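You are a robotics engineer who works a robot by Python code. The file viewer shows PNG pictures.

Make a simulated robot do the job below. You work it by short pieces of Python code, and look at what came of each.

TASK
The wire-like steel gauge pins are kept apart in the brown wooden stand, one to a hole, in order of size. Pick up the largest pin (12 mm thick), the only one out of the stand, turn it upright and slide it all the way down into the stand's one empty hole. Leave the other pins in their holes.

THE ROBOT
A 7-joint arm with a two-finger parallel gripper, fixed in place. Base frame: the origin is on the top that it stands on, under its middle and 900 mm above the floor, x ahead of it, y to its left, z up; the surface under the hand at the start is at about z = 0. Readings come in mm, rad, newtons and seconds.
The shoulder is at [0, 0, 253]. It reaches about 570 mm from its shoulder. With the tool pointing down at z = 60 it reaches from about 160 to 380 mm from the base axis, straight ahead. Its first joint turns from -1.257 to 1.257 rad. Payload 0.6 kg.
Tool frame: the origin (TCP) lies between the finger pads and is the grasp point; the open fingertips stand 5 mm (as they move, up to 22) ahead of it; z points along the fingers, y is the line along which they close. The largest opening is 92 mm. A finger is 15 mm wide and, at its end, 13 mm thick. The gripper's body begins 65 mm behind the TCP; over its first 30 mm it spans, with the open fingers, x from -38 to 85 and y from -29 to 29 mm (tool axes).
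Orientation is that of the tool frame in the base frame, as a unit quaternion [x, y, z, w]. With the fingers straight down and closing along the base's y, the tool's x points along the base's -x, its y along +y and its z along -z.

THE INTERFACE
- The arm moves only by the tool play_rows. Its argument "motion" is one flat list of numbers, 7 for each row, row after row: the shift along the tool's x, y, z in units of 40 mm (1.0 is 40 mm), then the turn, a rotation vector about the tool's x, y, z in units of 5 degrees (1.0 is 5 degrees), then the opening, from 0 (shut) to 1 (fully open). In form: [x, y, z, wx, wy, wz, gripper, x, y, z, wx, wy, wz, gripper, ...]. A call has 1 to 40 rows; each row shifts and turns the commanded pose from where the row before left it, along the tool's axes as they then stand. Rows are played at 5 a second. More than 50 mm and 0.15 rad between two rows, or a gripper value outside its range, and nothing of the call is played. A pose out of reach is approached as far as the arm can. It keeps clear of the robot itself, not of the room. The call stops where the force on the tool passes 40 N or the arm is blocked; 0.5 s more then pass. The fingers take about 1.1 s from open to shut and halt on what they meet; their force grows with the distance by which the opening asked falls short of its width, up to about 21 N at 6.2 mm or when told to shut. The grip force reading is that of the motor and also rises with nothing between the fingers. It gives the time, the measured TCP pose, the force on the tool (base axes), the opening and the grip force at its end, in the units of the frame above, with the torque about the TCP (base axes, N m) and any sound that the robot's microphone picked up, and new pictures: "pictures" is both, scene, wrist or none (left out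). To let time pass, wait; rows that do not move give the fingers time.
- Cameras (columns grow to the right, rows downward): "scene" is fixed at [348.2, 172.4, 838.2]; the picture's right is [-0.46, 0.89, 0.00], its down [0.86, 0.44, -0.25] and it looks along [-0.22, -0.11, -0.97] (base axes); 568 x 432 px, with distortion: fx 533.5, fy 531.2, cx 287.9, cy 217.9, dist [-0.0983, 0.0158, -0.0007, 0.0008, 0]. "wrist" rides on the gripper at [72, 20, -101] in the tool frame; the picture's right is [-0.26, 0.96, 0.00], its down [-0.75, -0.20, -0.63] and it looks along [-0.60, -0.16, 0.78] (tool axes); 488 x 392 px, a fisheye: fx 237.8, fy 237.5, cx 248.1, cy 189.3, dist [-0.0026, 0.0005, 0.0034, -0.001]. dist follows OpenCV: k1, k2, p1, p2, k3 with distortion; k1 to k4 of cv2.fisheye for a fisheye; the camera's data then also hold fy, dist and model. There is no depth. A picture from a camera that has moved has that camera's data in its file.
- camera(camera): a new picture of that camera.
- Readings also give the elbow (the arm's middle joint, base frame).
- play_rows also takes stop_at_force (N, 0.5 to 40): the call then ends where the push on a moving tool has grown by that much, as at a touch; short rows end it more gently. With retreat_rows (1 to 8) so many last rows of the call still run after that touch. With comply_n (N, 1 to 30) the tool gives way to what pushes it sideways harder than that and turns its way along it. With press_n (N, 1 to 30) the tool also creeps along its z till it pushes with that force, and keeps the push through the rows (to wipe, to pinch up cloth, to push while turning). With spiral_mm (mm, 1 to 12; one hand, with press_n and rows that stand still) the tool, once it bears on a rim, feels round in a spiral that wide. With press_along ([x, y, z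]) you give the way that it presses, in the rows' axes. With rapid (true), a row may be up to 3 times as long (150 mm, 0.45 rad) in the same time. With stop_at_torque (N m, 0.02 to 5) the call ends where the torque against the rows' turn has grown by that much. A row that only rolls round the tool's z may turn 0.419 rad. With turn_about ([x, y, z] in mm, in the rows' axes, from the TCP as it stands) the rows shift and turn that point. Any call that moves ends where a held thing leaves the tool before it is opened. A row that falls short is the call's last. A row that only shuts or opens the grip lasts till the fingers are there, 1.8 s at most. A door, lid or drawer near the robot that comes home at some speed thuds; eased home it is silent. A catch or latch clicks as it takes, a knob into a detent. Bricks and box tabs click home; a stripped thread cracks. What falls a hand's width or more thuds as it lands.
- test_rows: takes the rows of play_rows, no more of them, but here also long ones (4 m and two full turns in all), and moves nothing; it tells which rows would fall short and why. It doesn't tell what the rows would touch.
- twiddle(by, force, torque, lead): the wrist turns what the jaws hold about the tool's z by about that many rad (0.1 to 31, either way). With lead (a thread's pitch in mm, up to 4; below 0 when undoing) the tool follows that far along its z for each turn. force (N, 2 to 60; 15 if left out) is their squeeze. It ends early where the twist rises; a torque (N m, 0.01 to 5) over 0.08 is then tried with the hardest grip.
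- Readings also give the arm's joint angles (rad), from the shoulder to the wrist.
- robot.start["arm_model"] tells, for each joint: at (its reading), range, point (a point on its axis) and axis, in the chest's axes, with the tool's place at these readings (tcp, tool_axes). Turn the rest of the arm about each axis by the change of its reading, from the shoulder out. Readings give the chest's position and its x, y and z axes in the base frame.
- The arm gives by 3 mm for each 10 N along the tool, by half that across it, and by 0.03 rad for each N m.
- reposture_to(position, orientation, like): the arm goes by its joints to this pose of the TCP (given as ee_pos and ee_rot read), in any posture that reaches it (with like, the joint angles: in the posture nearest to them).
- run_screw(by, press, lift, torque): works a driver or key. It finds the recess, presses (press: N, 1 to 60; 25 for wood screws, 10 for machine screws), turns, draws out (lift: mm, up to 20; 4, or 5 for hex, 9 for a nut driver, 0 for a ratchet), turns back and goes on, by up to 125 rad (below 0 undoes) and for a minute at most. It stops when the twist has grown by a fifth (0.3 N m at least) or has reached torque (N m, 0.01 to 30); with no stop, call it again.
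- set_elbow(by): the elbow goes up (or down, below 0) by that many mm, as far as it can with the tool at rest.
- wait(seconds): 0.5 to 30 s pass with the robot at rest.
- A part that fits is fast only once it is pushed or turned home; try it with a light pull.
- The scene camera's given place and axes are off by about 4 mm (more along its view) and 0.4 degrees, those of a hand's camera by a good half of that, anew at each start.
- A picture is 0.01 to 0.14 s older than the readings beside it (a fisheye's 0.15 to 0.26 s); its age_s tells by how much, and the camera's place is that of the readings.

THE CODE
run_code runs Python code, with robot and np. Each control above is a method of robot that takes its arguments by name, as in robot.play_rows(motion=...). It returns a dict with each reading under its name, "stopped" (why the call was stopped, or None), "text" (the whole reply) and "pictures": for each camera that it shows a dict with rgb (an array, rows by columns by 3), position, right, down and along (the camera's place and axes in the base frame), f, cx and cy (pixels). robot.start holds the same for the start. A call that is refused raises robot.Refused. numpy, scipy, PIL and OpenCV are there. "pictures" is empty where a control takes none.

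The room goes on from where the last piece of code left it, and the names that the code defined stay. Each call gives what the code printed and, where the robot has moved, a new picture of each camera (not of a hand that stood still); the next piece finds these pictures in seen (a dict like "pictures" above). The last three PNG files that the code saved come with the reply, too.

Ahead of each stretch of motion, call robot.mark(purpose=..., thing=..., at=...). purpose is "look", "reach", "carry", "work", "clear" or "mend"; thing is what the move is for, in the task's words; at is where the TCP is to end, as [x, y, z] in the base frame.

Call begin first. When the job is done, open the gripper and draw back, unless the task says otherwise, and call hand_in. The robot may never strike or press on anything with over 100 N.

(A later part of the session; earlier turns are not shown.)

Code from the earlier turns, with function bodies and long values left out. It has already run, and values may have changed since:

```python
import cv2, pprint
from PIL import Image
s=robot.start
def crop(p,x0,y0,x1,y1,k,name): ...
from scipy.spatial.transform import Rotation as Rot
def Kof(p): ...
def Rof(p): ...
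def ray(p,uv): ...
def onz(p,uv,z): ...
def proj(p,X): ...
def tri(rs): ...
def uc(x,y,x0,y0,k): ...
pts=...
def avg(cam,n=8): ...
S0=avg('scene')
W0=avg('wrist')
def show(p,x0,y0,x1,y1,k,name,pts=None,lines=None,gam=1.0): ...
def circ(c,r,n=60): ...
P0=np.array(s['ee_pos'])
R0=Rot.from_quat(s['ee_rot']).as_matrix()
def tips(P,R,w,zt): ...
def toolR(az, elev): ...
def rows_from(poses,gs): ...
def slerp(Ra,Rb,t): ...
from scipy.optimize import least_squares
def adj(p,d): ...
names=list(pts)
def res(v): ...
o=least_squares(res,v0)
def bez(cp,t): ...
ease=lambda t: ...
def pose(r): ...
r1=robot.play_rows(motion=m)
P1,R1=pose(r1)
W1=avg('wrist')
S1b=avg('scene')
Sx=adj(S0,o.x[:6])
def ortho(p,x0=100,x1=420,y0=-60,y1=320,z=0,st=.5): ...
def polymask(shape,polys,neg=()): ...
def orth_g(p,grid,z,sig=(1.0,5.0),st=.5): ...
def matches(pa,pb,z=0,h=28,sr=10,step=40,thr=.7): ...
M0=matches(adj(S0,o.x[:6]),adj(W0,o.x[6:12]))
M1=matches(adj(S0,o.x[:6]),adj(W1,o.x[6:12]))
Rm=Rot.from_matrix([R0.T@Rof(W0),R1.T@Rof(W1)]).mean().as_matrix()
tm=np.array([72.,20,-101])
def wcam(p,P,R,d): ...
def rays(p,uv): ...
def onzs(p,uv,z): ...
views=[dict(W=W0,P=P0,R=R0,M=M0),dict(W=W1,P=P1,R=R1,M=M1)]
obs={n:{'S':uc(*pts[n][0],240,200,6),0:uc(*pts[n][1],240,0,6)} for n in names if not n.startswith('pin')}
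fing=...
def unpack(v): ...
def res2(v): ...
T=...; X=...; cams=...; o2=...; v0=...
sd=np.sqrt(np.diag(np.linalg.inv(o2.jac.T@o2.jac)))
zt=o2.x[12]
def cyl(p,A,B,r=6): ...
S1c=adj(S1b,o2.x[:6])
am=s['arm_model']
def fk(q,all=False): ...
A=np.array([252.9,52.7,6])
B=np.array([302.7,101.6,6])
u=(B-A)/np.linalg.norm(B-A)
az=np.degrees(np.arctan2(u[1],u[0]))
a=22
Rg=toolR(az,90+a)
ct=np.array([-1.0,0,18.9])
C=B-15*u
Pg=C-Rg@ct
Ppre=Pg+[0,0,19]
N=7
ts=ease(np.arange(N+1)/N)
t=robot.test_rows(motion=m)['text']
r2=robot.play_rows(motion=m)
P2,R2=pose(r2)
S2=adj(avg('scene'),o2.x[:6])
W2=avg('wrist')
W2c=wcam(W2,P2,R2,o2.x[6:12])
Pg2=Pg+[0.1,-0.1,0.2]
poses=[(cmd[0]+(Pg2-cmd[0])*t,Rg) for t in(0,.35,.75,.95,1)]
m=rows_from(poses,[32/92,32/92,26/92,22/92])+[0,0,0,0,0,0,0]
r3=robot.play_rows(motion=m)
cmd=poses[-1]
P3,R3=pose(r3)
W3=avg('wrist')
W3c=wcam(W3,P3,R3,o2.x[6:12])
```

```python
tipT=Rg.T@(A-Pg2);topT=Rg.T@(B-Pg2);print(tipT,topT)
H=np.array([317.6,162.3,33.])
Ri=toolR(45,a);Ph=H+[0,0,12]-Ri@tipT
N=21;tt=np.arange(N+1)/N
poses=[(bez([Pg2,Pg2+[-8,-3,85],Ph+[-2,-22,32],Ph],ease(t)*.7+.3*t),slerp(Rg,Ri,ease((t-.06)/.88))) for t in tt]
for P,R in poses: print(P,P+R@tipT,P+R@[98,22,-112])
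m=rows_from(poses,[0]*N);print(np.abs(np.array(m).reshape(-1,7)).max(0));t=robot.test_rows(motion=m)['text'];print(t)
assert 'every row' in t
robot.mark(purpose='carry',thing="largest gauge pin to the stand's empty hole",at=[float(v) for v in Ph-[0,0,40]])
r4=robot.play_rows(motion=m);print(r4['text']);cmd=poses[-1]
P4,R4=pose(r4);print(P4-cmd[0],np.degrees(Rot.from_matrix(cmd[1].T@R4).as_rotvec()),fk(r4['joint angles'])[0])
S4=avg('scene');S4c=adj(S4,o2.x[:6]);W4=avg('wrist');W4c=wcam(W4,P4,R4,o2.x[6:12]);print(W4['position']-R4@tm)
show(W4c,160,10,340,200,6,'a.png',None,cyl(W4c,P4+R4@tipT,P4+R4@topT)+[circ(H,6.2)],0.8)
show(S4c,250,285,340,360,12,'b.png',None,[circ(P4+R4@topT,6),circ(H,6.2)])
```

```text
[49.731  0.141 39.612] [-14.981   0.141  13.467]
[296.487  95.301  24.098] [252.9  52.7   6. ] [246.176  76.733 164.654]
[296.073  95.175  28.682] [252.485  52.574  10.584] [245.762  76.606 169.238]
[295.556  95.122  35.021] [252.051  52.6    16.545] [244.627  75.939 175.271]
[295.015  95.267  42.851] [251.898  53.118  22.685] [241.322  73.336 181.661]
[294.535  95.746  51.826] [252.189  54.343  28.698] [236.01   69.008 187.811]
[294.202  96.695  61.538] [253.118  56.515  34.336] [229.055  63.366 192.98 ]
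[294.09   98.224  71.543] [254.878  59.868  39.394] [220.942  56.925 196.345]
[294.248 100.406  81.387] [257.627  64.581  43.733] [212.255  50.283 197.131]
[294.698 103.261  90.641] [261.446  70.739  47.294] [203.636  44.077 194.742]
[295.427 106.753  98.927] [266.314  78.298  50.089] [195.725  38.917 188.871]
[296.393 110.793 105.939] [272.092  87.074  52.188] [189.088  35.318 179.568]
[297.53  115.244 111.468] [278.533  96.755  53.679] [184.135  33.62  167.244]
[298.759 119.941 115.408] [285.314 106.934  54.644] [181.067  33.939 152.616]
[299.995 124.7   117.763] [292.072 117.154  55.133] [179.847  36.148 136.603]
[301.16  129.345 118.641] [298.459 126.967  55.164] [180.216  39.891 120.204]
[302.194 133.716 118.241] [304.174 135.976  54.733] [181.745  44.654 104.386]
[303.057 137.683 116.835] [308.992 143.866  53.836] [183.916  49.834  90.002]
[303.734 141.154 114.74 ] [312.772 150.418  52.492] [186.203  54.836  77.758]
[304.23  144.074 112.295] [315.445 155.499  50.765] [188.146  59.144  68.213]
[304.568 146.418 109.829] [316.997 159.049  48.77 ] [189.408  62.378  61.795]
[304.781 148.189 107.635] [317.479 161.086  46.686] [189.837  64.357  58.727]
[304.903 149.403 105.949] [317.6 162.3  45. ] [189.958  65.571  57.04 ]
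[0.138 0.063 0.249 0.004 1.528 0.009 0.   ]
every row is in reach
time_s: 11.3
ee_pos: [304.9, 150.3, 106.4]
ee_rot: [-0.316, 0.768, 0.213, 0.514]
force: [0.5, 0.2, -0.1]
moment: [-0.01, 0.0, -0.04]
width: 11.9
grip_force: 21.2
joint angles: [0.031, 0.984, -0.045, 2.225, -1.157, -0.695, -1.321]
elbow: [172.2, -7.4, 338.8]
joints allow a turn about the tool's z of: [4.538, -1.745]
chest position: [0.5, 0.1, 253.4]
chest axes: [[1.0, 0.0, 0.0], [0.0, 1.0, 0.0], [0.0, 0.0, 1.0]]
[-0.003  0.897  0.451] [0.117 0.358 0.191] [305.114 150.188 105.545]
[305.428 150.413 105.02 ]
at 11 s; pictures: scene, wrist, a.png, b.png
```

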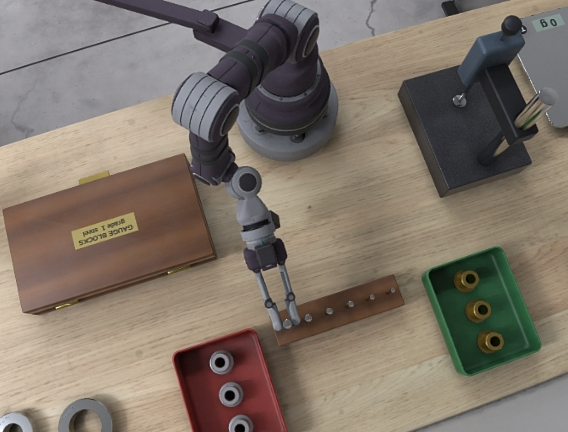

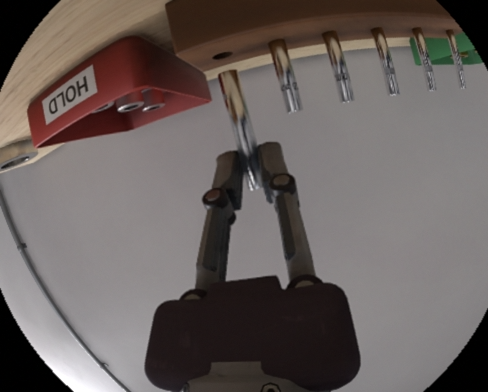

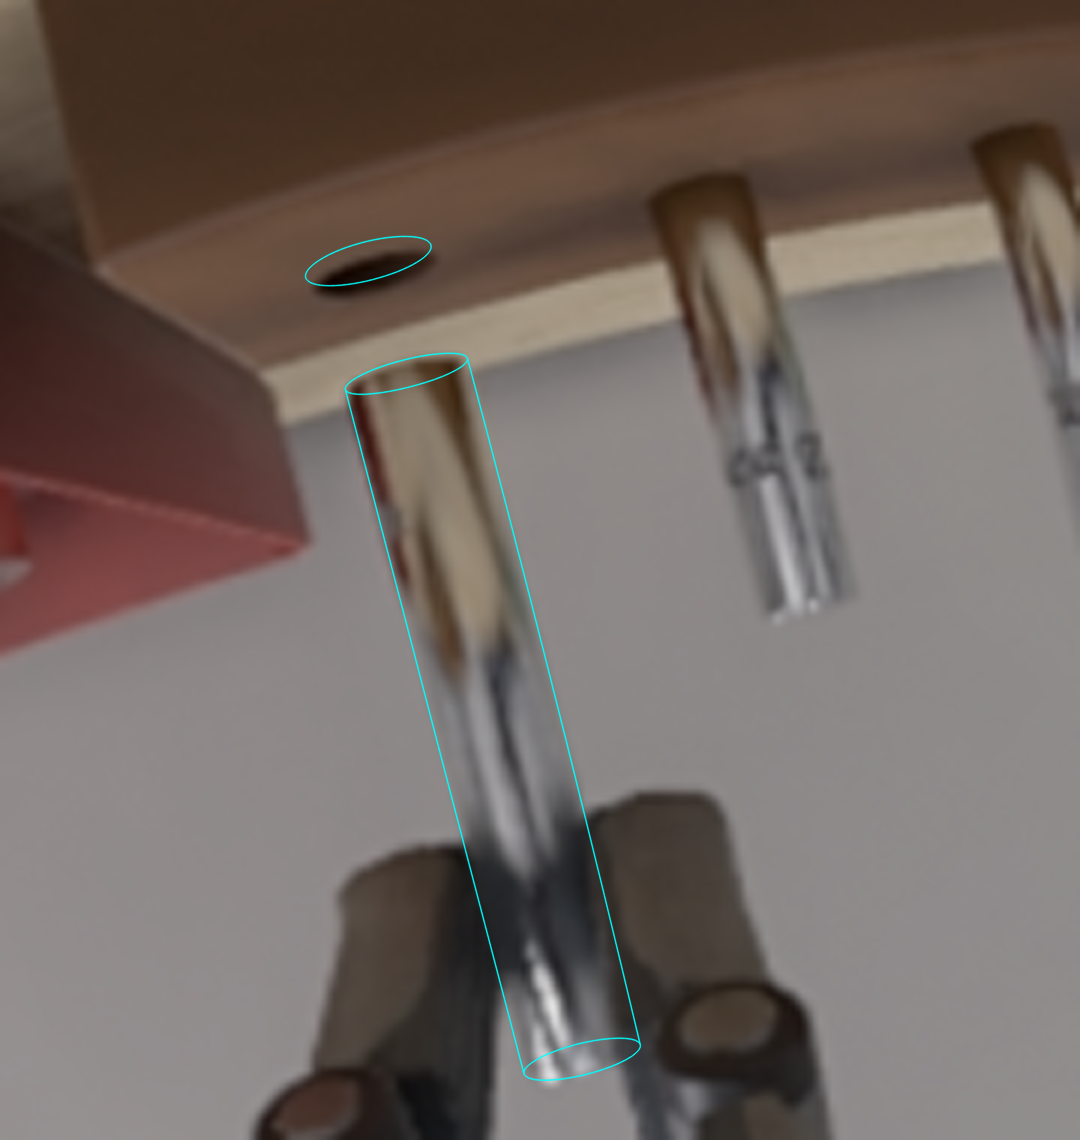

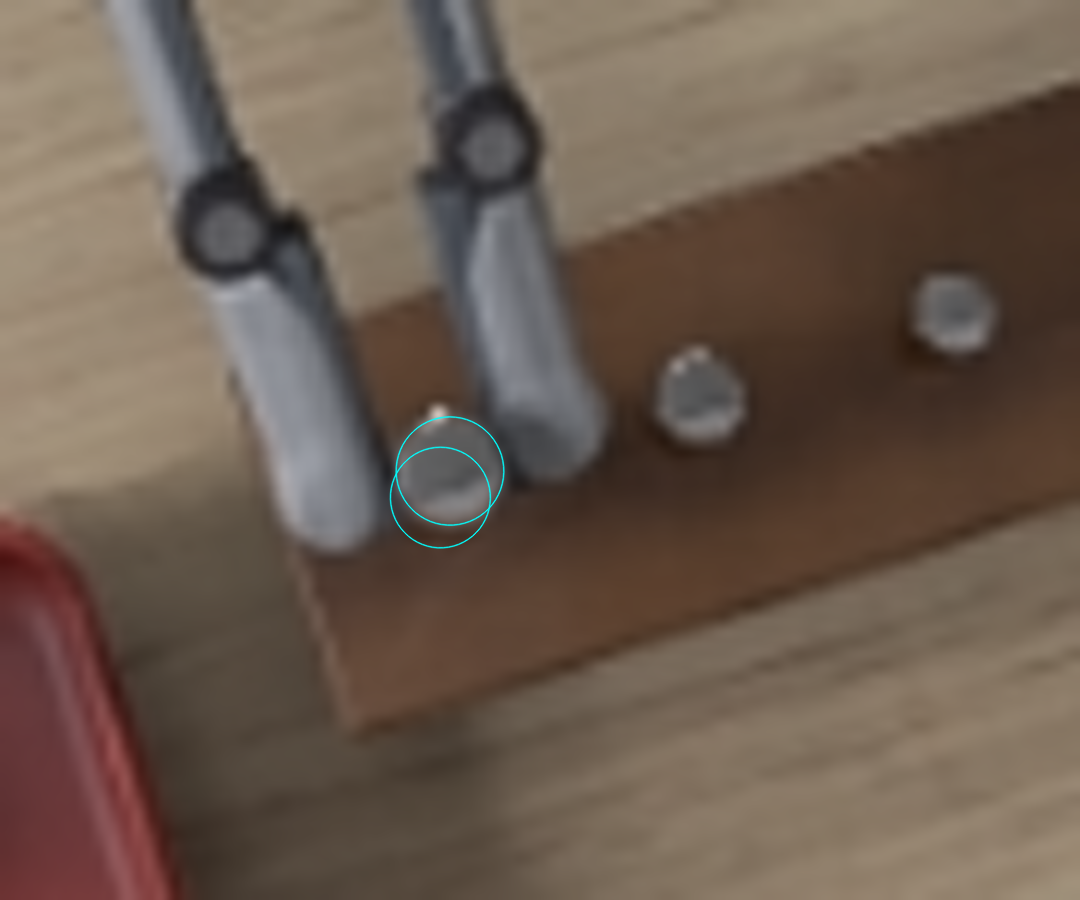

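```python
def tile(items,name,gam=.8):
    out=[]
    for p,box,k,lines in items:
        show(p,*box,k,'/tmp/_t.jpg.bmp',None,lines,gam);out.append(np.array(Image.open('/tmp/_t.jpg.bmp')))
    Image.fromarray(np.hstack(out)).save(name)
tile([(W3c,(208,44,252,104),16,None),(W4c,(208,44,252,104),16,None)],'a.png')
tile([(S0,(274,312,302,340),24,None),(S4,(274,312,302,340),24,None)],'b.png')
show(W4c,160,0,488,125,5,'c.png',None,None,.75)
```

```text
at 11 s; pictures: a.png, b.png, c.png
```

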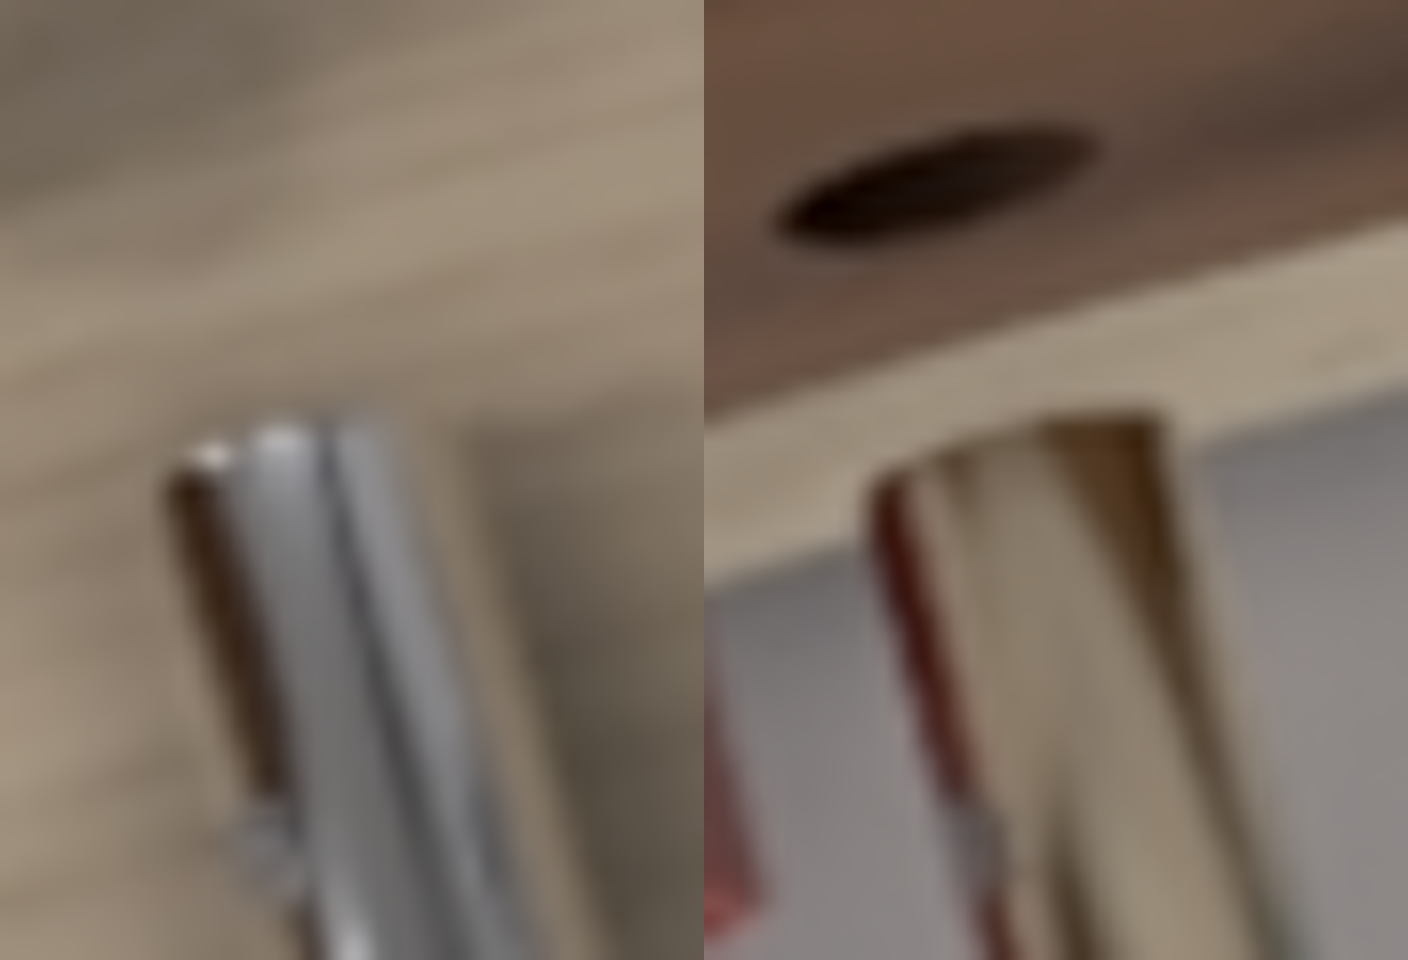

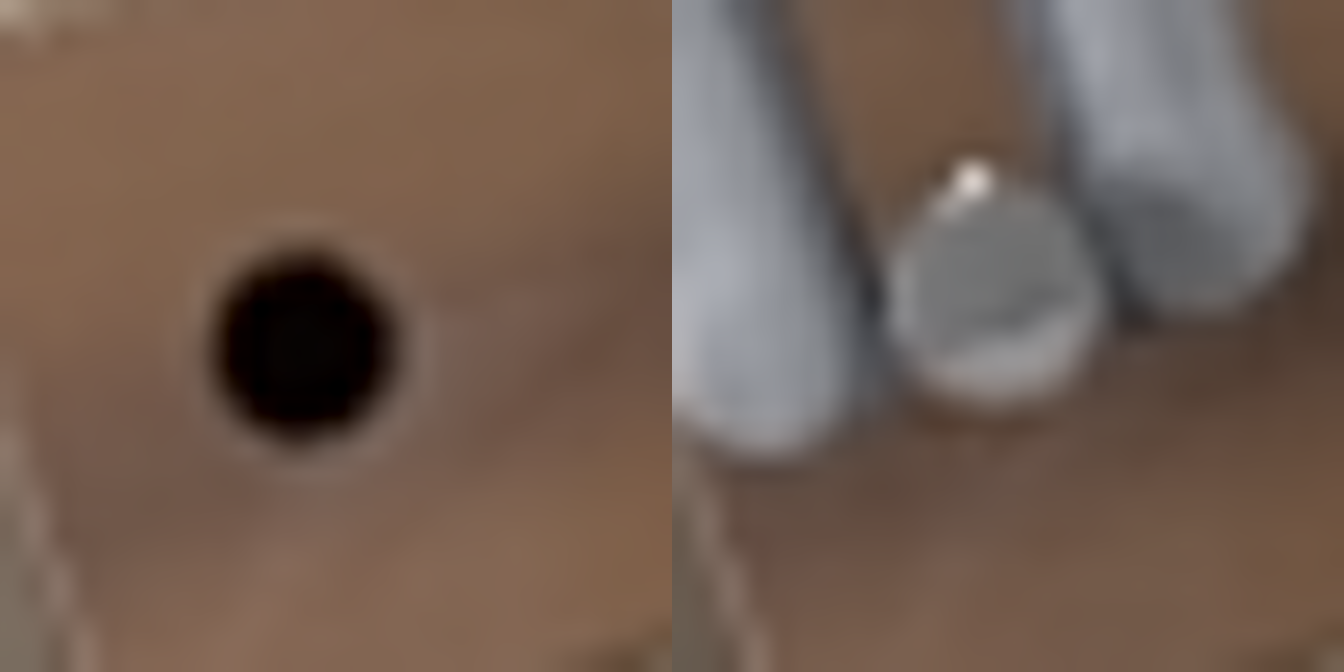

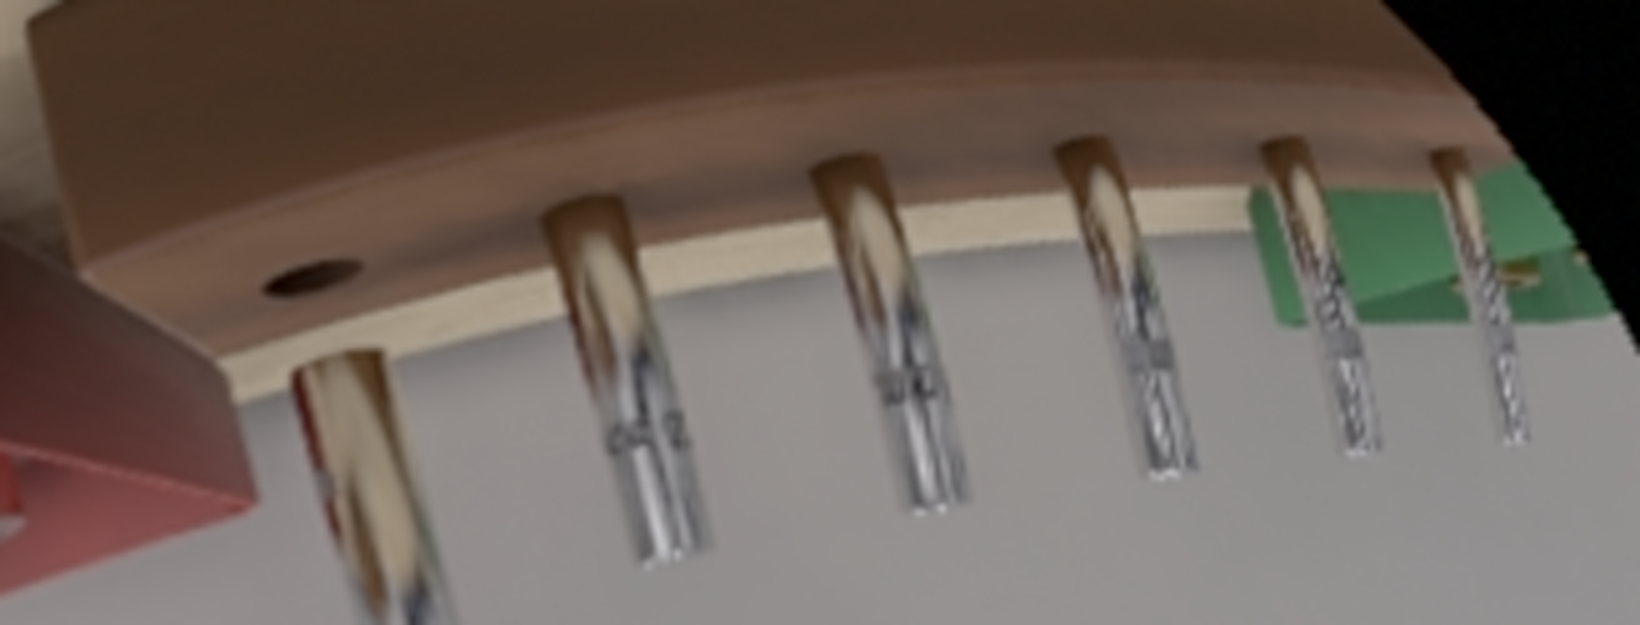

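```python
W2['mask']=polymask(W2['rgb'].shape,[[(168,4),(395,4),(450,50),(484,100),(484,155),(326,192),(322,168),(303,134),(275,134),(250,70),(218,70),(232,150),(196,152),(176,200),(183,240),(120,248),(98,270),(50,266),(4,262),(4,184),(183,84)]])
W3['mask']=polymask(W3['rgb'].shape,[[(158,4),(395,4),(450,50),(484,100),(484,163),(308,208),(284,136),(270,134),(248,62),(212,66),(226,146),(212,150),(196,200),(195,245),(110,258),(88,285),(50,275),(4,268),(4,182),(171,80)]])
views=views[:2]+[dict(W=W2,P=P2,R=R2,M=matches(cams['S'],wcam(W2,P2,R2,o2.x[6:12]),zt,sr=7)),dict(W=W3,P=P3,R=R3,M=matches(cams['S'],wcam(W3,P3,R3,o2.x[6:12]),zt,sr=7)),dict(W=W4,P=P4,R=R4,M=[])]
print([len(w['M']) for w in views])
def blob(p,uv,rx,ry):
    x0,y0=int(uv[0]-rx),int(uv[1]-ry);k=10
    g=cv2.resize(p['f32'][y0:y0+2*ry+2,x0:x0+2*rx+2,0],None,fx=k,fy=k,interpolation=cv2.INTER_CUBIC)
    bg=np.median(np.r_[g[0],g[-1],g[:,0],g[:,-1]]);mk=g<(bg+g.min())/2+.1*(bg-g.min())
    c=max(cv2.findContours(mk.astype(np.uint8),cv2.RETR_EXTERNAL,cv2.CHAIN_APPROX_NONE)[0],key=len);e=cv2.fitEllipse(c)
    return uc(*e[0],x0,y0,k),np.array(e[1])/k
hS=blob(S0,obs['hole']['S'],7,7);hW0=blob(W0,obs['hole'][0],6,6);print(hS,hW0,obs['hole'],uc(303,346,274,312,24))
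obs['hole']['S']=hS[0];obs['hole'][0]=hW0[0];obs['hole'][4]=uc(940-704,185,208,44,16)
h3=blob(W3,(330,275),12,9);print(h3)
obs['c1'][4]=uc(80,274,160,0,5)
v0=np.r_[o2.x[:29],np.zeros(18),o2.x[29:]]
o3=least_squares(res2,v0,loss='soft_l1');cams,T,X=unpack(o3.x)
sd=np.sqrt(np.diag(np.linalg.inv(o3.jac.T@o3.jac)))
print(o3.cost,len(o3.fun));print(o3.x[:17]);print(sd[:17]);print(o3.x[17:47].reshape(-1,6))
for n in X:print(n,X[n],[ (proj(cams[c],X[n])[0]-uv) for c,uv in obs[n].items()])
zt=o3.x[12];H=X['hole']
A3=onz(cams['S'],uc(262,146,220,245,11),zt+6);B3=onz(cams['S'],uc(398,610,220,245,11),zt+6)
tipT2=T[3][1].T@(A3-T[3][0]);topT2=T[3][1].T@(B3-T[3][0]);print('in tool',tipT2,topT2)
tipT2[1]=topT2[1]=0
UV=np.array([[1,1,0],[-1,1,0],[0,0,2**.5]])/2**.5
tip=T[4][0]+T[4][1]@tipT2;top=T[4][0]+T[4][1]@topT2
print('tip',UV@(tip-H),'top',UV@(top-H),'top by scene',UV@(onz(cams['S'],uc(997-672,295,274,312,24),top[2])-H))
tile([(cams[4],(208,44,252,104),16,cyl(cams[4],tip,top)+[circ(H,6.2)]),(cams[4],(224,135,268,195),16,cyl(cams[4],tip,top))],'a.png')
S4c=adj(S4,o3.x[:6])
tile([(cams['S'],(274,312,302,340),24,[circ(H,6.2)]),(S4c,(274,312,302,340),24,[circ(top,6)])],'b.png')
# side view rectified to the vertical plane through the hole row
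vs,zs=np.meshgrid(np.arange(45,-25,-.1),np.arange(90,-10,-.1))
uv=proj(cams[4],H+vs.reshape(-1,1)*UV[1]+zs.reshape(-1,1)*UV[2]).reshape(*vs.shape,2).astype(np.float32)
im=np.ascontiguousarray((255*(np.clip(cv2.remap(W4['f32'],uv[...,0],uv[...,1],cv2.INTER_CUBIC),0,255)/255)**.75).astype(np.uint8))
for c in(390,510): im[::6,c]=(0,255,255)
Image.fromarray(im).save('c.png')
```

```text
[78, 114, 64, 63, 0]
((286.1731498718262, 326.0579887390137), array([7.866, 8.025])) ((355.31324310302733, 89.30910034179688), array([6.924, 7.565])) {'S': (286.25, 325.9166666666667), 0: (355.25, 89.25)} (286.1458333333333, 325.9375)
((328.1967056274414, 277.4764595031738), array([17.438, 22.996]))
56.475706492074046 771
[ 1.649  0.938 -0.656 -0.411  0.38  -0.179 -1.102 -2.223  1.843  0.05
  0.172 -0.149 -1.177 93.253 33.935  4.682 21.184]
[2.352 2.237 2.244 0.151 0.164 0.167 0.5   0.378 0.74  0.093 0.087 0.16
 0.88  1.102 0.596 0.535 0.65 ]
[[ 0.549  0.531 -0.145 -0.048  0.088  0.083]
 [ 0.467  0.43   0.726  0.095 -0.047 -0.503]
 [-0.573 -0.169  0.459 -0.073  0.037 -0.01 ]
 [ 1.05   0.457 -1.026 -0.004 -0.058  0.028]
 [ 0.403 -0.137 -0.537  0.064 -0.096 -0.004]]
hole [317.721 162.353  33.989] [array([0.093, 0.061]), array([-0.012, -0.129]), array([-0.052,  0.031])]
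p11 [294.759 184.357  78.097] [array([-0.012,  0.006]), array([ 0.007, -0.011])]
p10 [272.237 206.98   77.15 ] [array([ 0.05 , -0.033]), array([-0.03 ,  0.051])]
p9 [249.177 229.289  77.176] [array([ 0.115, -0.035]), array([-0.302,  0.136]), array([0.057, 0.031])]
p8 [226.859 252.216  76.82 ] [array([-0.214,  0.174]), array([0.154, 0.165]), array([ 0.086, -0.153])]
p7 [204.279 274.915  76.677] [array([-0.13 ,  0.164]), array([0.143, 0.109]), array([ 0.054, -0.142])]
c1 [314.039 131.713  33.178] [array([ 0.227, -0.285]), array([0.04 , 0.454]), array([-0.024, -0.042])]
c2 [347.588 166.564  33.804] [array([ 0.132, -0.04 ]), array([-0.096,  0.114])]
c3 [173.492 271.042  33.037] [array([-0.016,  0.042]), array([ 0.015, -0.018])]
in tool [49.778  0.32  40.446] [-14.801  -0.143  14.106]
tip [ 1.191  0.22  10.489] top [ 1.259  0.085 80.233] top by scene [ 0.416  0.635 80.233]
at 11 s; pictures: a.png, b.png, c.png
```

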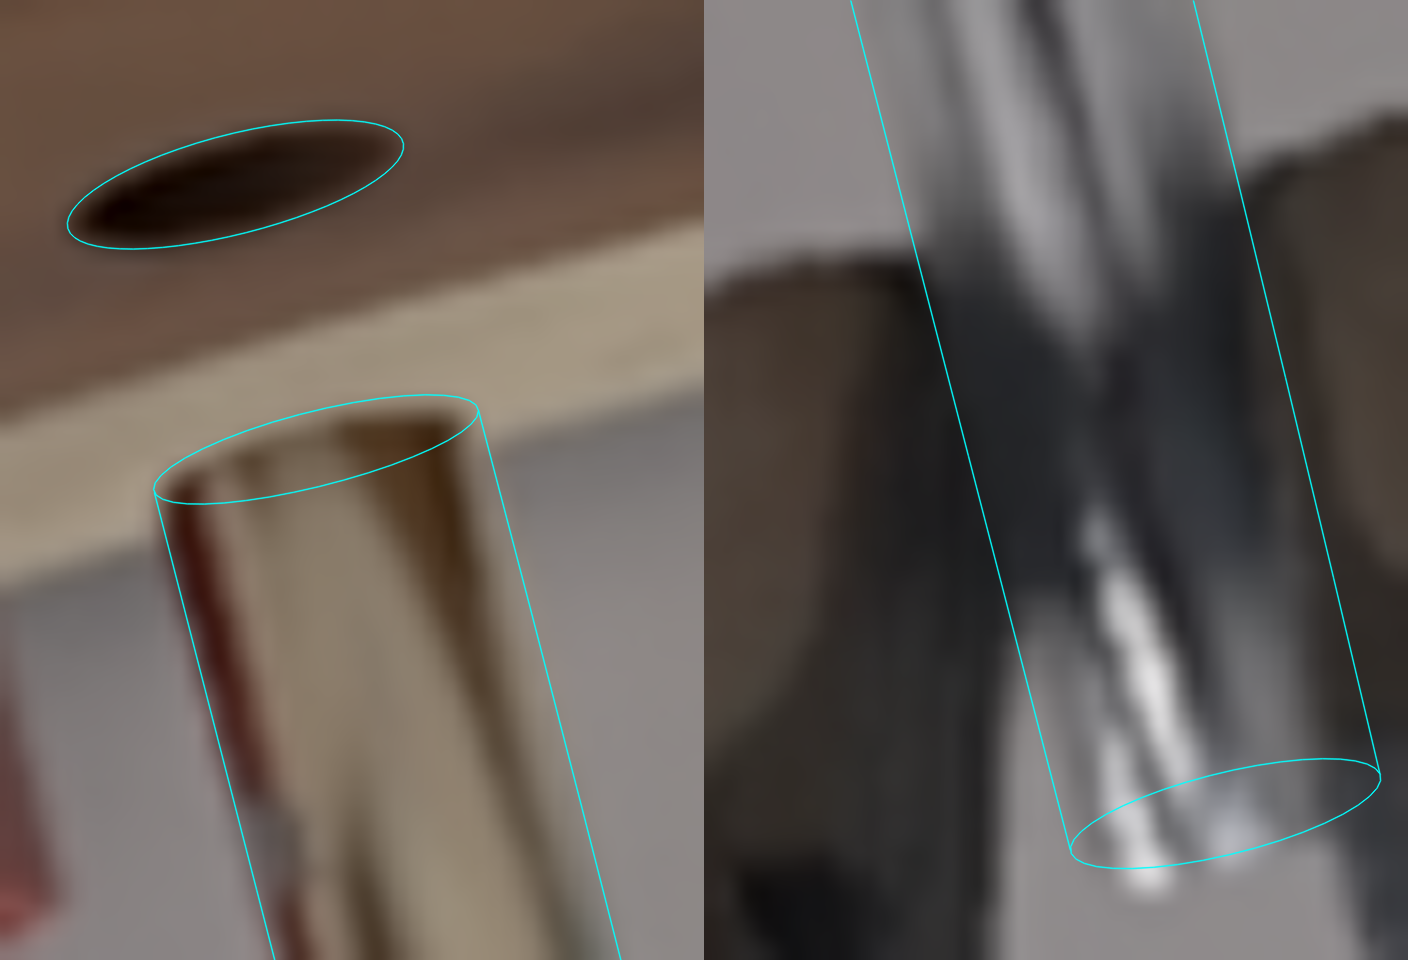

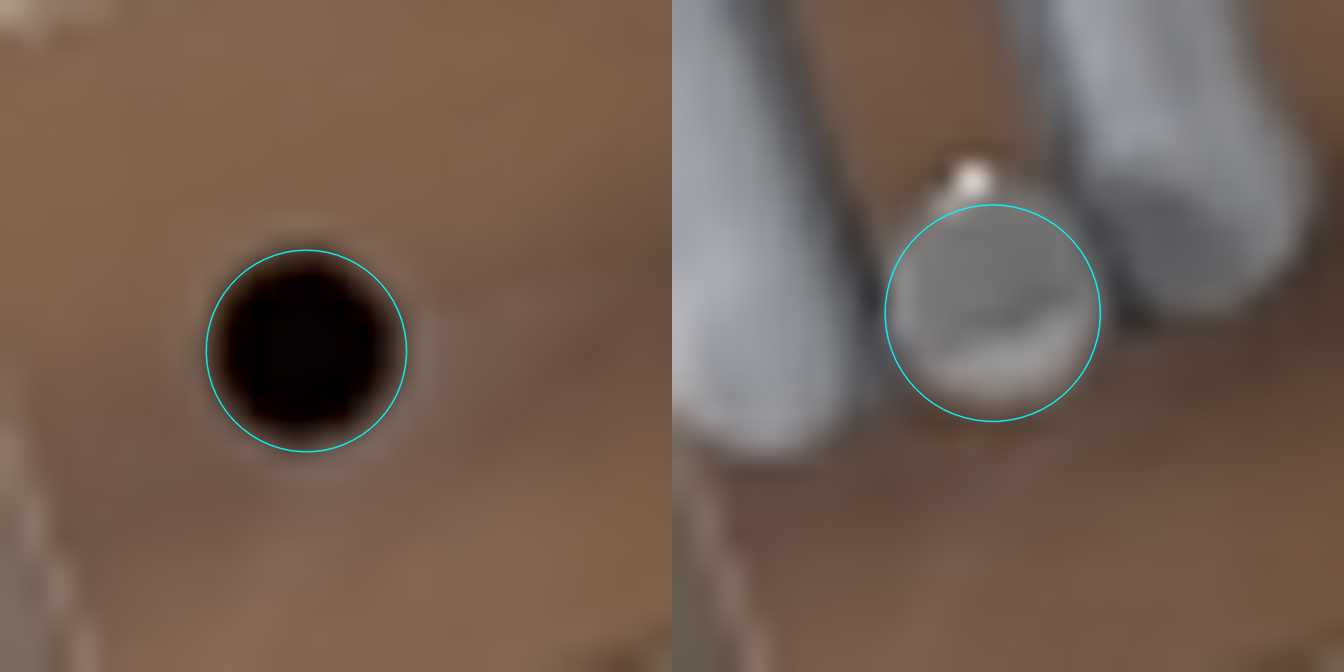

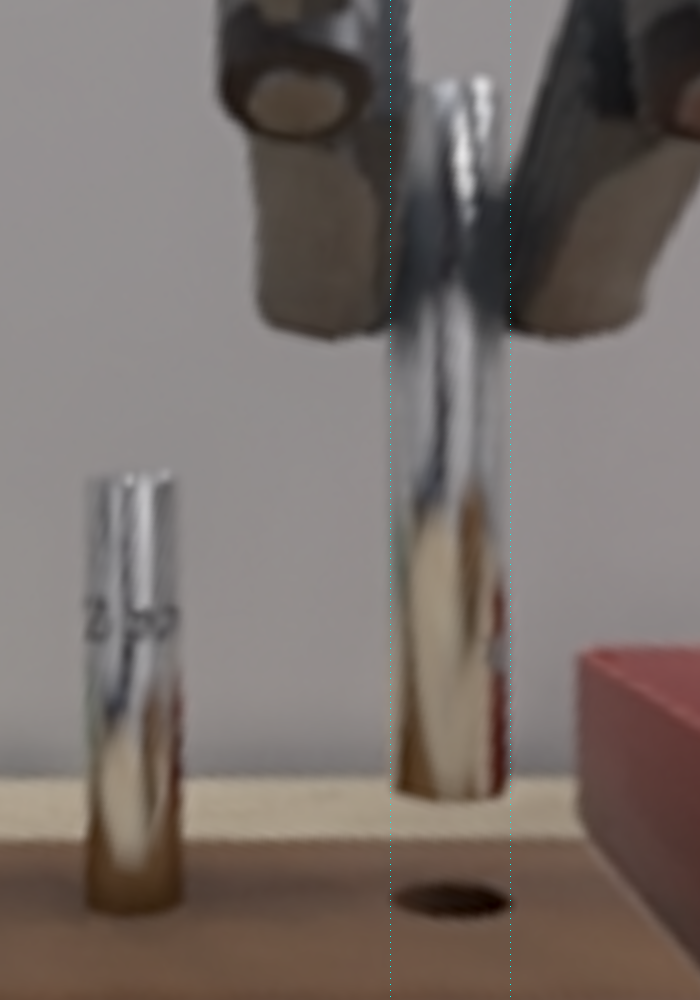

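```python
corr=-0.65*UV[0]-0.3*UV[1]
dz=np.cumsum([0,3.5,3.5,1.6,1.1,1,1,1,1.3,2,2.8,3,3,3,3,2.2,1.6,1.2,1,1,1,1])
poses=[(cmd[0]+corr*min(1,d/7)-[0,0,d],Ri) for d in dz]
m=rows_from(poses,[0]*(len(dz)-1));t=robot.test_rows(motion=m)['text'];print(t,dz[-1])
assert 'every row' in t
robot.mark(purpose='carry',thing="largest gauge pin down into the stand's empty hole",at=[float(v) for v in cmd[0]+corr-[0,0,37]])
r5=robot.play_rows(motion=m,stop_at_force=3.5);print(r5['text'])
P5,R5=pose(r5);print(UV@(P5-cmd[0]),np.degrees(Rot.from_matrix(cmd[1].T@R5).as_rotvec()),UV@(fk(r5['joint angles'])[0]-fk(r4['joint angles'])[0]))
S5=adj(avg('scene'),o3.x[:6]);W5=avg('wrist');W5c=wcam(W5,(P5+W5['position']-R5@tm)/2,R5,o3.x[6:12]);print(W5['position']-R5@tm)
def side(Wc,name):
    uv=proj(Wc,H+vs.reshape(-1,1)*UV[1]+zs.reshape(-1,1)*UV[2]).reshape(*vs.shape,2).astype(np.float32)
    im=np.ascontiguousarray((255*(np.clip(cv2.remap(Wc['f32'],uv[...,0],uv[...,1],cv2.INTER_CUBIC),0,255)/255)**.75).astype(np.uint8))
    for c in(390,510): im[::6,c]=(0,255,255)
    Image.fromarray(im).save(name)
side(W5c,'a.png');show(S5,250,285,340,360,12,'b.png')
```

```text
every row is in reach 39.800000000000004
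time_s: 13.2
ee_pos: [303.9, 150.0, 96.3]
ee_rot: [-0.316, 0.767, 0.214, 0.516]
force: [0.5, -0.3, 0.9]
moment: [0.02, -0.01, 0.0]
width: 11.9
grip_force: 21.1
joint angles: [0.042, 1.047, -0.037, 2.199, -1.183, -0.707, -1.37]
elbow: [174.9, -7.2, 330.4]
joints allow a turn about the tool's z of: [4.538, -1.571]
chest position: [0.5, 0.1, 253.4]
chest axes: [[1.0, 0.0, 0.0], [0.0, 1.0, 0.0], [0.0, 0.0, 1.0]]
stopped in row 7: the force on the tool changed by as much as was asked; the commanded pose now lies on the row's line, as far along as the tool got
[-0.286  1.131 -9.649] [0.077 0.087 0.165] [-0.531  0.137 -9.716]
[304.572 150.902  96.295]
at 13 s; pictures: scene, wrist, a.png, b.png
```

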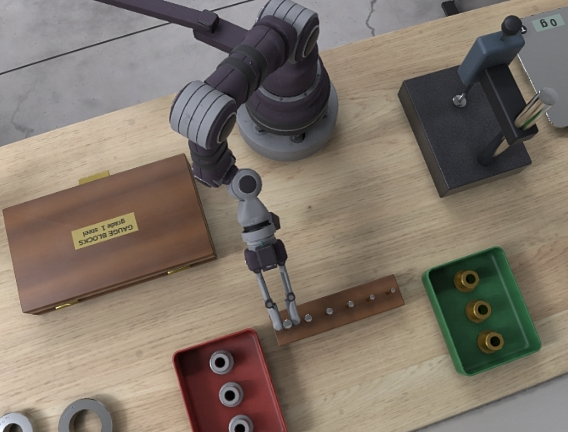

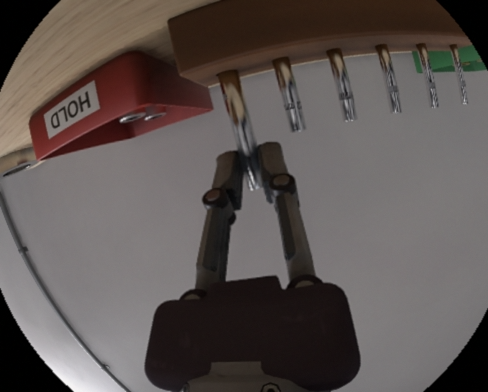

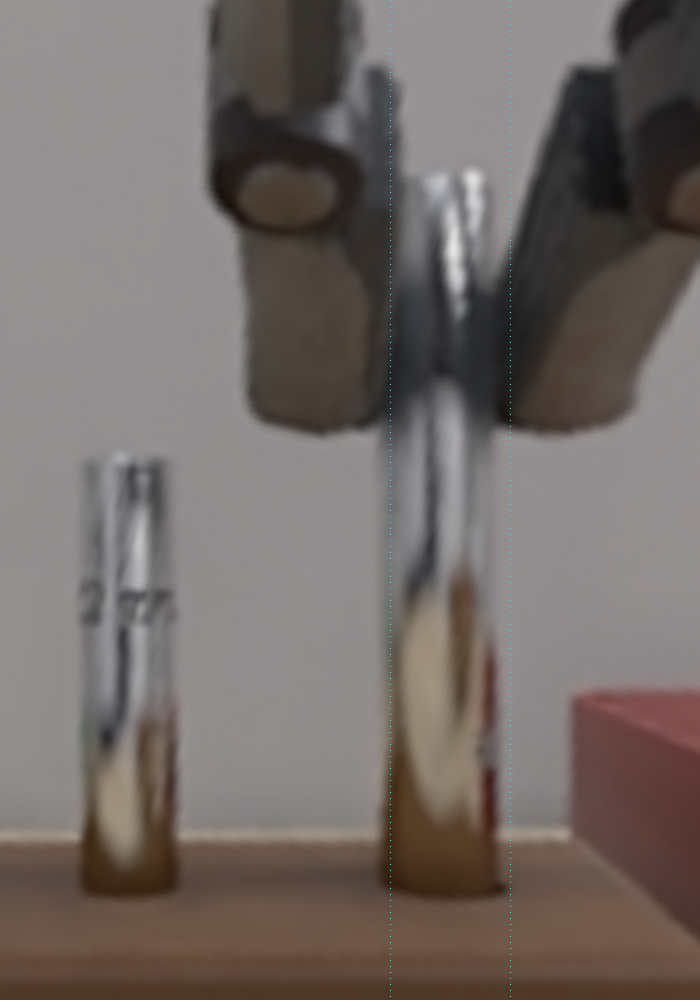

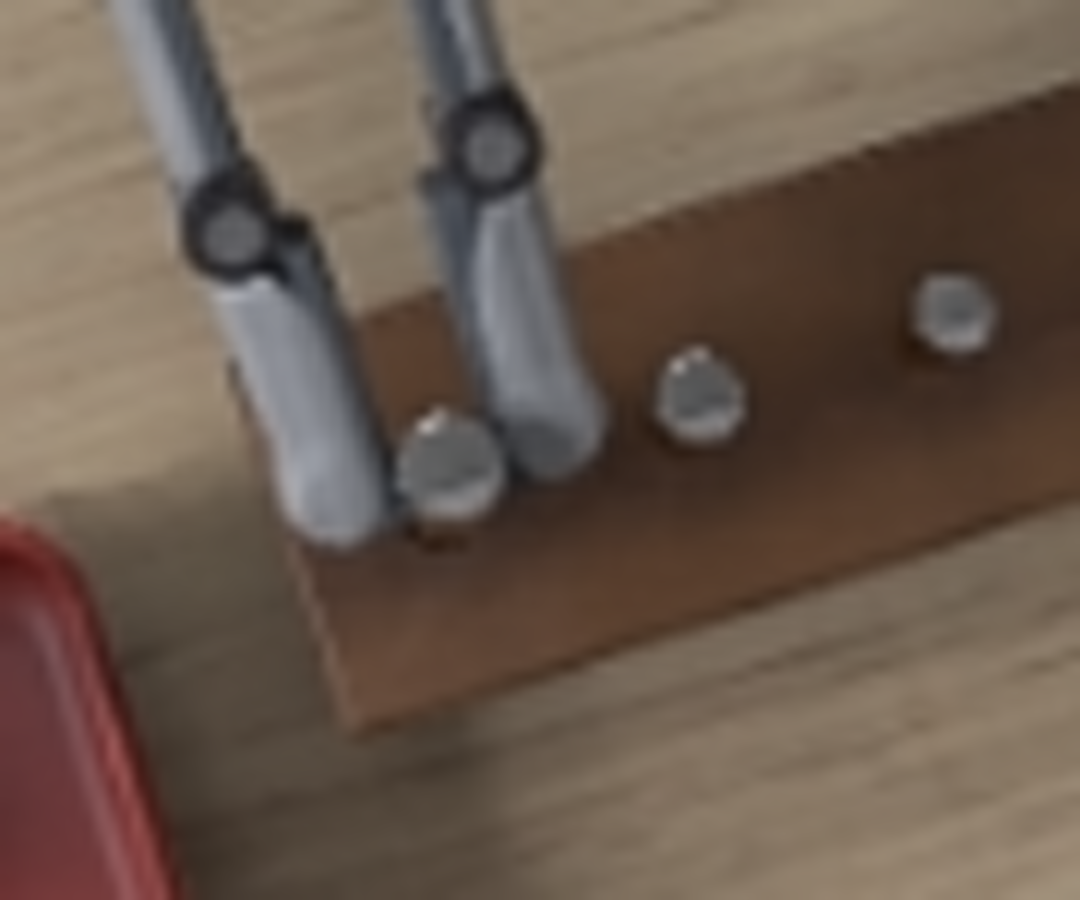

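```python
S5=adj(avg('scene',16),o3.x[:6])
tile([(cams['S'],(277,315,297,337),24,[circ(H-[.1,.1,0],6.2)]),(S4c,(277,315,297,337),24,None),(S5,(277,315,297,337),24,None)],'b.png')
tile([(W4c,(208,44,252,104),16,None),(W5c,(208,44,252,104),16,None)],'a.png')
for nm,p in(('S0',S0),('S4',S4),('S5',S5)):
    print(nm);print(p['f32'][326:334,280:293,0].round().astype(int))
print('top by scene',UV@(onz(cams['S'],uc(451,467,250,285,12),top[2]-9.8)-H),UV@(onz(cams['S'],uc(450,467,250,285,12),top[2])-H))
def rect(Wc,v0,v1,z0,z1,st=.05):
    vv,zz=np.meshgrid(np.arange(v0,v1,-st),np.arange(z0,z1,-st))
    uv=proj(Wc,H+vv.reshape(-1,1)*UV[1]+zz.reshape(-1,1)*UV[2]).reshape(*vv.shape,2).astype(np.float32)
    return cv2.remap(Wc['f32'],uv[...,0],uv[...,1],cv2.INTER_CUBIC)
def shift(ia,ib,st=.05):
    c=cv2.matchTemplate(ib,ia,cv2.TM_CCOEFF_NORMED);k,l=np.unravel_index(c.argmax(),c.shape)
    return 'dv',-(l-(c.shape[1]-1)/2)*st,'dz',-(k-(c.shape[0]-1)/2)*st,c.max()
print('neighbour',shift(rect(cams[4],39,24,46,16),rect(W5c,42,21,49,13)),shift(rect(cams[4],39,24,4,-3),rect(W5c,42,21,7,-6)))
print('held',shift(rect(cams[4],8,-8,50,26),rect(W5c,11,-11,43,13)))
```

```text
S0
[[101 101  77  17   2   4   2   3   4   8  51  98  98]
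 [ 97  98  79  20   3   4   3   3   3  11  56  98  96]
 [ 95  95  88  43   8   3   2   2   4  31  79  99  95]
 [ 94  92  93  76  34  13   9  13  27  70  98  97  95]
 [ 92  93  92  92  88  64  51  68  82 101  99  95  94]
 [ 93  92  91  90  92  93  95  99 100  99  98  98  98]
 [ 91  91  92  90  91  95  98 100 100 100 101 101 101]
 [ 92  93  94  94  96 100 102 103 103 103 103 103 105]]
S4
[[106  73  58  81 101 100 111 121 124 128 118  78  61]
 [110  76  62  67  95 121 129 129 129 123  99  68  65]
 [108  75  67  61  70  88  99 107  98  92  77  69  69]
 [ 95  67  65  64  62  64  69  72  68  72  75  74  74]
 [ 74  67  70  72  74  74  79  74  77  81  80  76  75]
 [ 74  74  72  74  76  76  79  80  84  82  80  79  79]
 [ 77  74  73  74  77  79  80  83  84  83  83  83  84]
 [ 80  78  78  78  81  83  84  85  86  86  86  86  88]]
S5
[[113  89  49  57  90 106 118 124 127 129 120  71  48]
 [115  92  58  64  79 110 125 132 133 115  88  57  52]
 [111  85  68  57  56  78  84  85  86  76  61  56  59]
 [ 95  69  62  54  43  65  64  63  65  68  64  63  63]
 [ 72  65  66  66  65  53  48  57  57  68  67  66  66]
 [ 73  71  69  69  71  69  69  72  72  72  70  70  72]
 [ 76  72  70  70  71  72  71  73  74  73  73  75  77]
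 [ 77  76  74  74  76  77  77  78  78  77  78  78  81]]
top by scene [-0.416  1.049 70.433] [-0.042  0.752 80.233]
neighbour ('dv', np.float64(0.55), 'dz', np.float64(-3.0), np.float32(0.7432145)) ('dv', np.float64(0.5), 'dz', np.float64(1.6), np.float32(0.9470259))
held ('dv', np.float64(0.9), 'dz', np.float64(1.8), np.float32(0.9763774))
at 13 s; pictures: b.png, a.png
```

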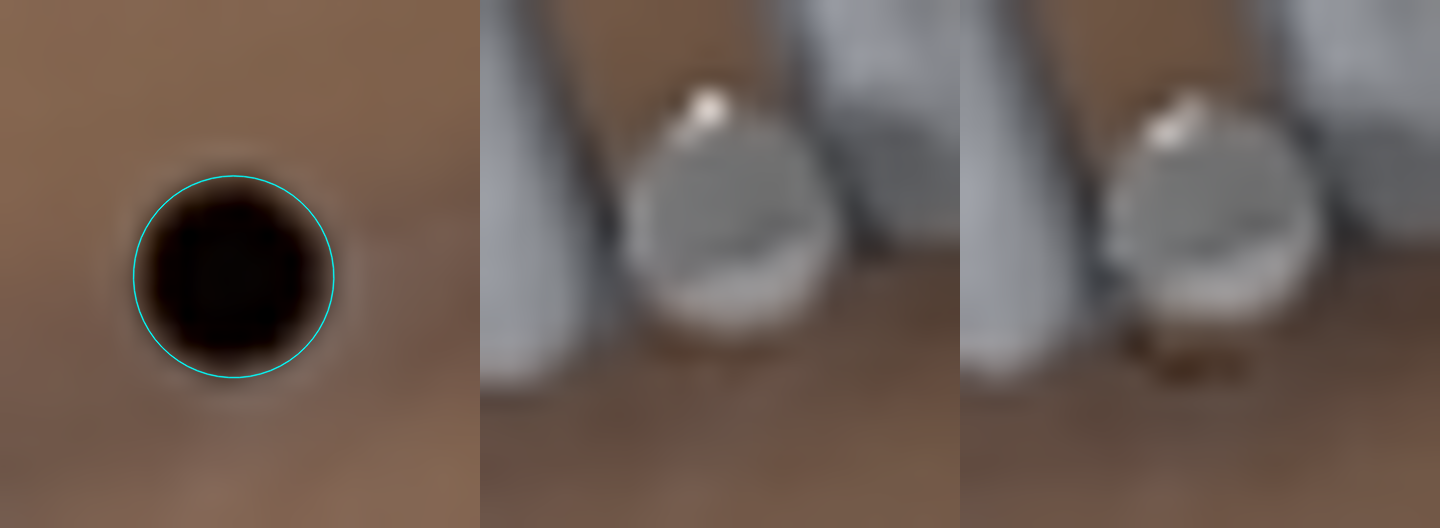

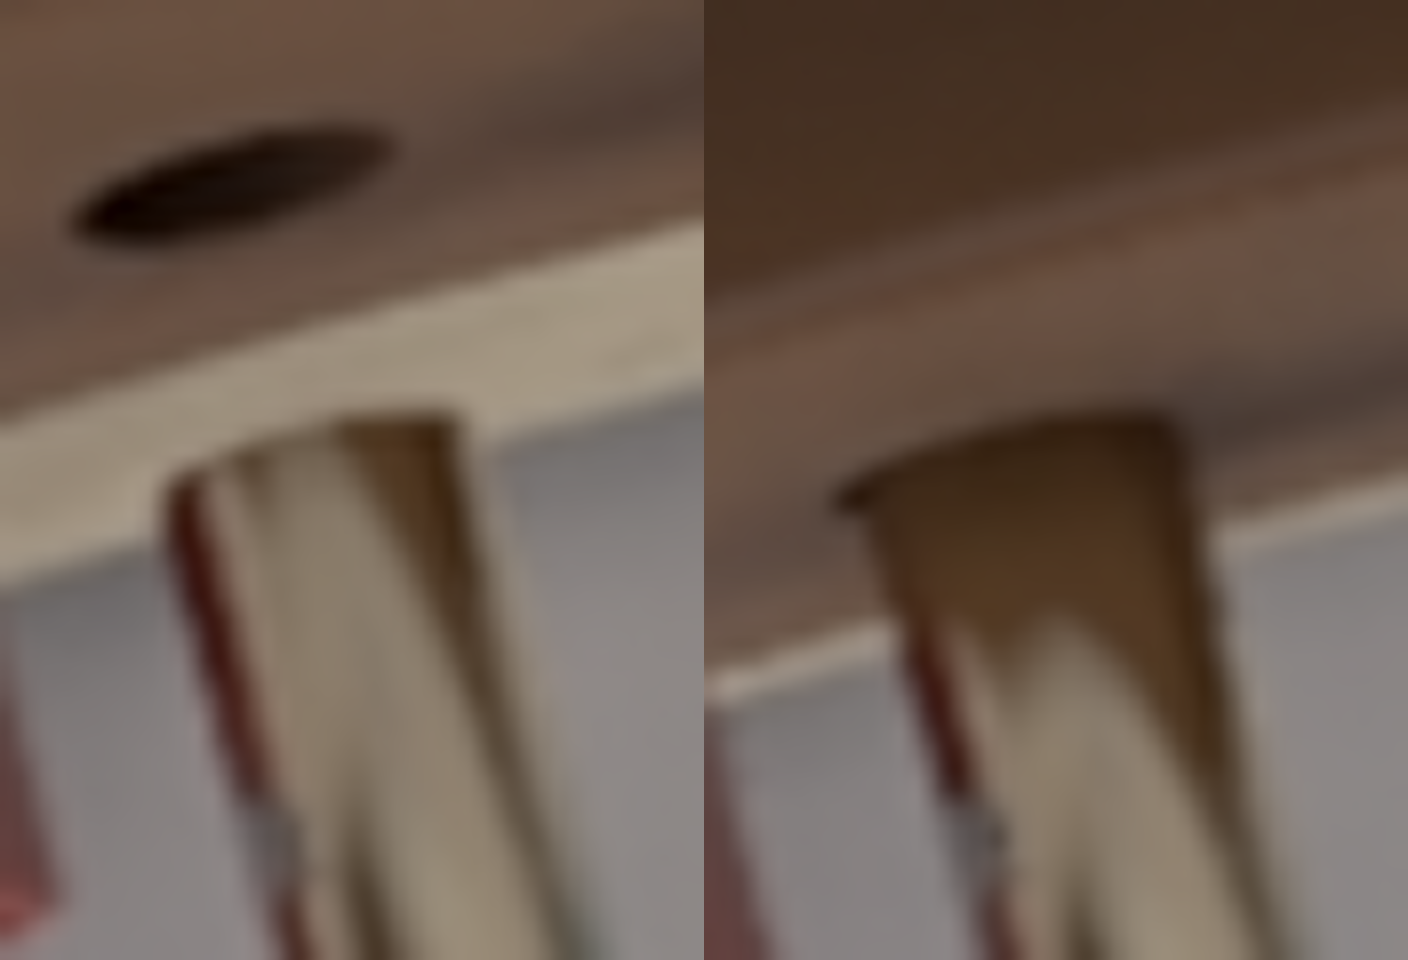

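```python
def step(d,g=0): return [float(v) for v in Ri.T@(UV.T@np.array(d,float))/40]+[0,0,0,g]
r6=robot.play_rows(motion=step([.2,-.9,0]));print(r6['text'])
P6,R6=pose(r6);print(UV@(fk(r6['joint angles'])[0]-fk(r4['joint angles'])[0]))
S6=adj(avg('scene'),o3.x[:6]);W6=avg('wrist')
tile([(S5,(277,315,297,337),24,None),(S6,(277,315,297,337),24,None)],'b.png')
tile([(W5c,(208,54,252,94),16,None),(W6,(208,54,252,94),16,None)],'a.png')
def pshift(pa,pb,box,k=16,mg=4):
    x0,y0,x1,y1=box;up=lambda im:cv2.resize(im,None,fx=k,fy=k,interpolation=cv2.INTER_CUBIC)
    c=cv2.matchTemplate(up(pb['f32'][y0-mg:y1+mg,x0-mg:x1+mg]),up(pa['f32'][y0:y1,x0:x1]),cv2.TM_CCOEFF_NORMED);i,j=np.unravel_index(c.argmax(),c.shape)
    return j/k-mg,i/k-mg,c.max()
print('wrist neighbour',pshift(W5,W6,(265,50,310,135)),'scene fingers',pshift(S5,S6,(262,292,302,330)))
print(S6['f32'][326:334,280:293,0].round().astype(int))
```

```text
time_s: 13.8
ee_pos: [304.2, 149.1, 96.1]
ee_rot: [-0.317, 0.767, 0.215, 0.515]
force: [0.8, 0.8, 0.5]
moment: [0.04, 0.02, 0.0]
width: 11.9
grip_force: 20.9
joint angles: [0.044, 1.047, -0.04, 2.197, -1.183, -0.702, -1.367]
elbow: [177.2, -7.2, 328.9]
joints allow a turn about the tool's z of: [4.538, -1.571]
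chest position: [0.5, 0.1, 253.4]
chest axes: [[1.0, 0.0, 0.0], [0.0, 1.0, 0.0], [0.0, 0.0, 1.0]]
[ -0.977  -0.697 -10.07 ]
wrist neighbour (np.float64(0.0), np.float64(0.0625), np.float32(0.9980926)) scene fingers (np.float64(-0.625), np.float64(-0.0625), np.float32(0.9879462))
[[ 98  59  50  70 106 115 123 126 128 125  96  54  49]
 [101  61  64  54  92 119 131 133 128 110  75  50  52]
 [ 96  64  64  51  64  81  89  88  86  69  57  56  58]
 [ 78  63  64  60  56  61  62  54  50  59  64  65  66]
 [ 66  67  67  68  66  52  49  50  56  69  67  68  68]
 [ 72  71  69  69  71  70  69  71  72  71  71  72  73]
 [ 73  72  70  69  71  70  71  72  74  72  73  75  78]
 [ 77  76  74  74  75  76  76  77  76  76  77  78  81]]
at 14 s; pictures: scene, wrist, b.png, a.png
```

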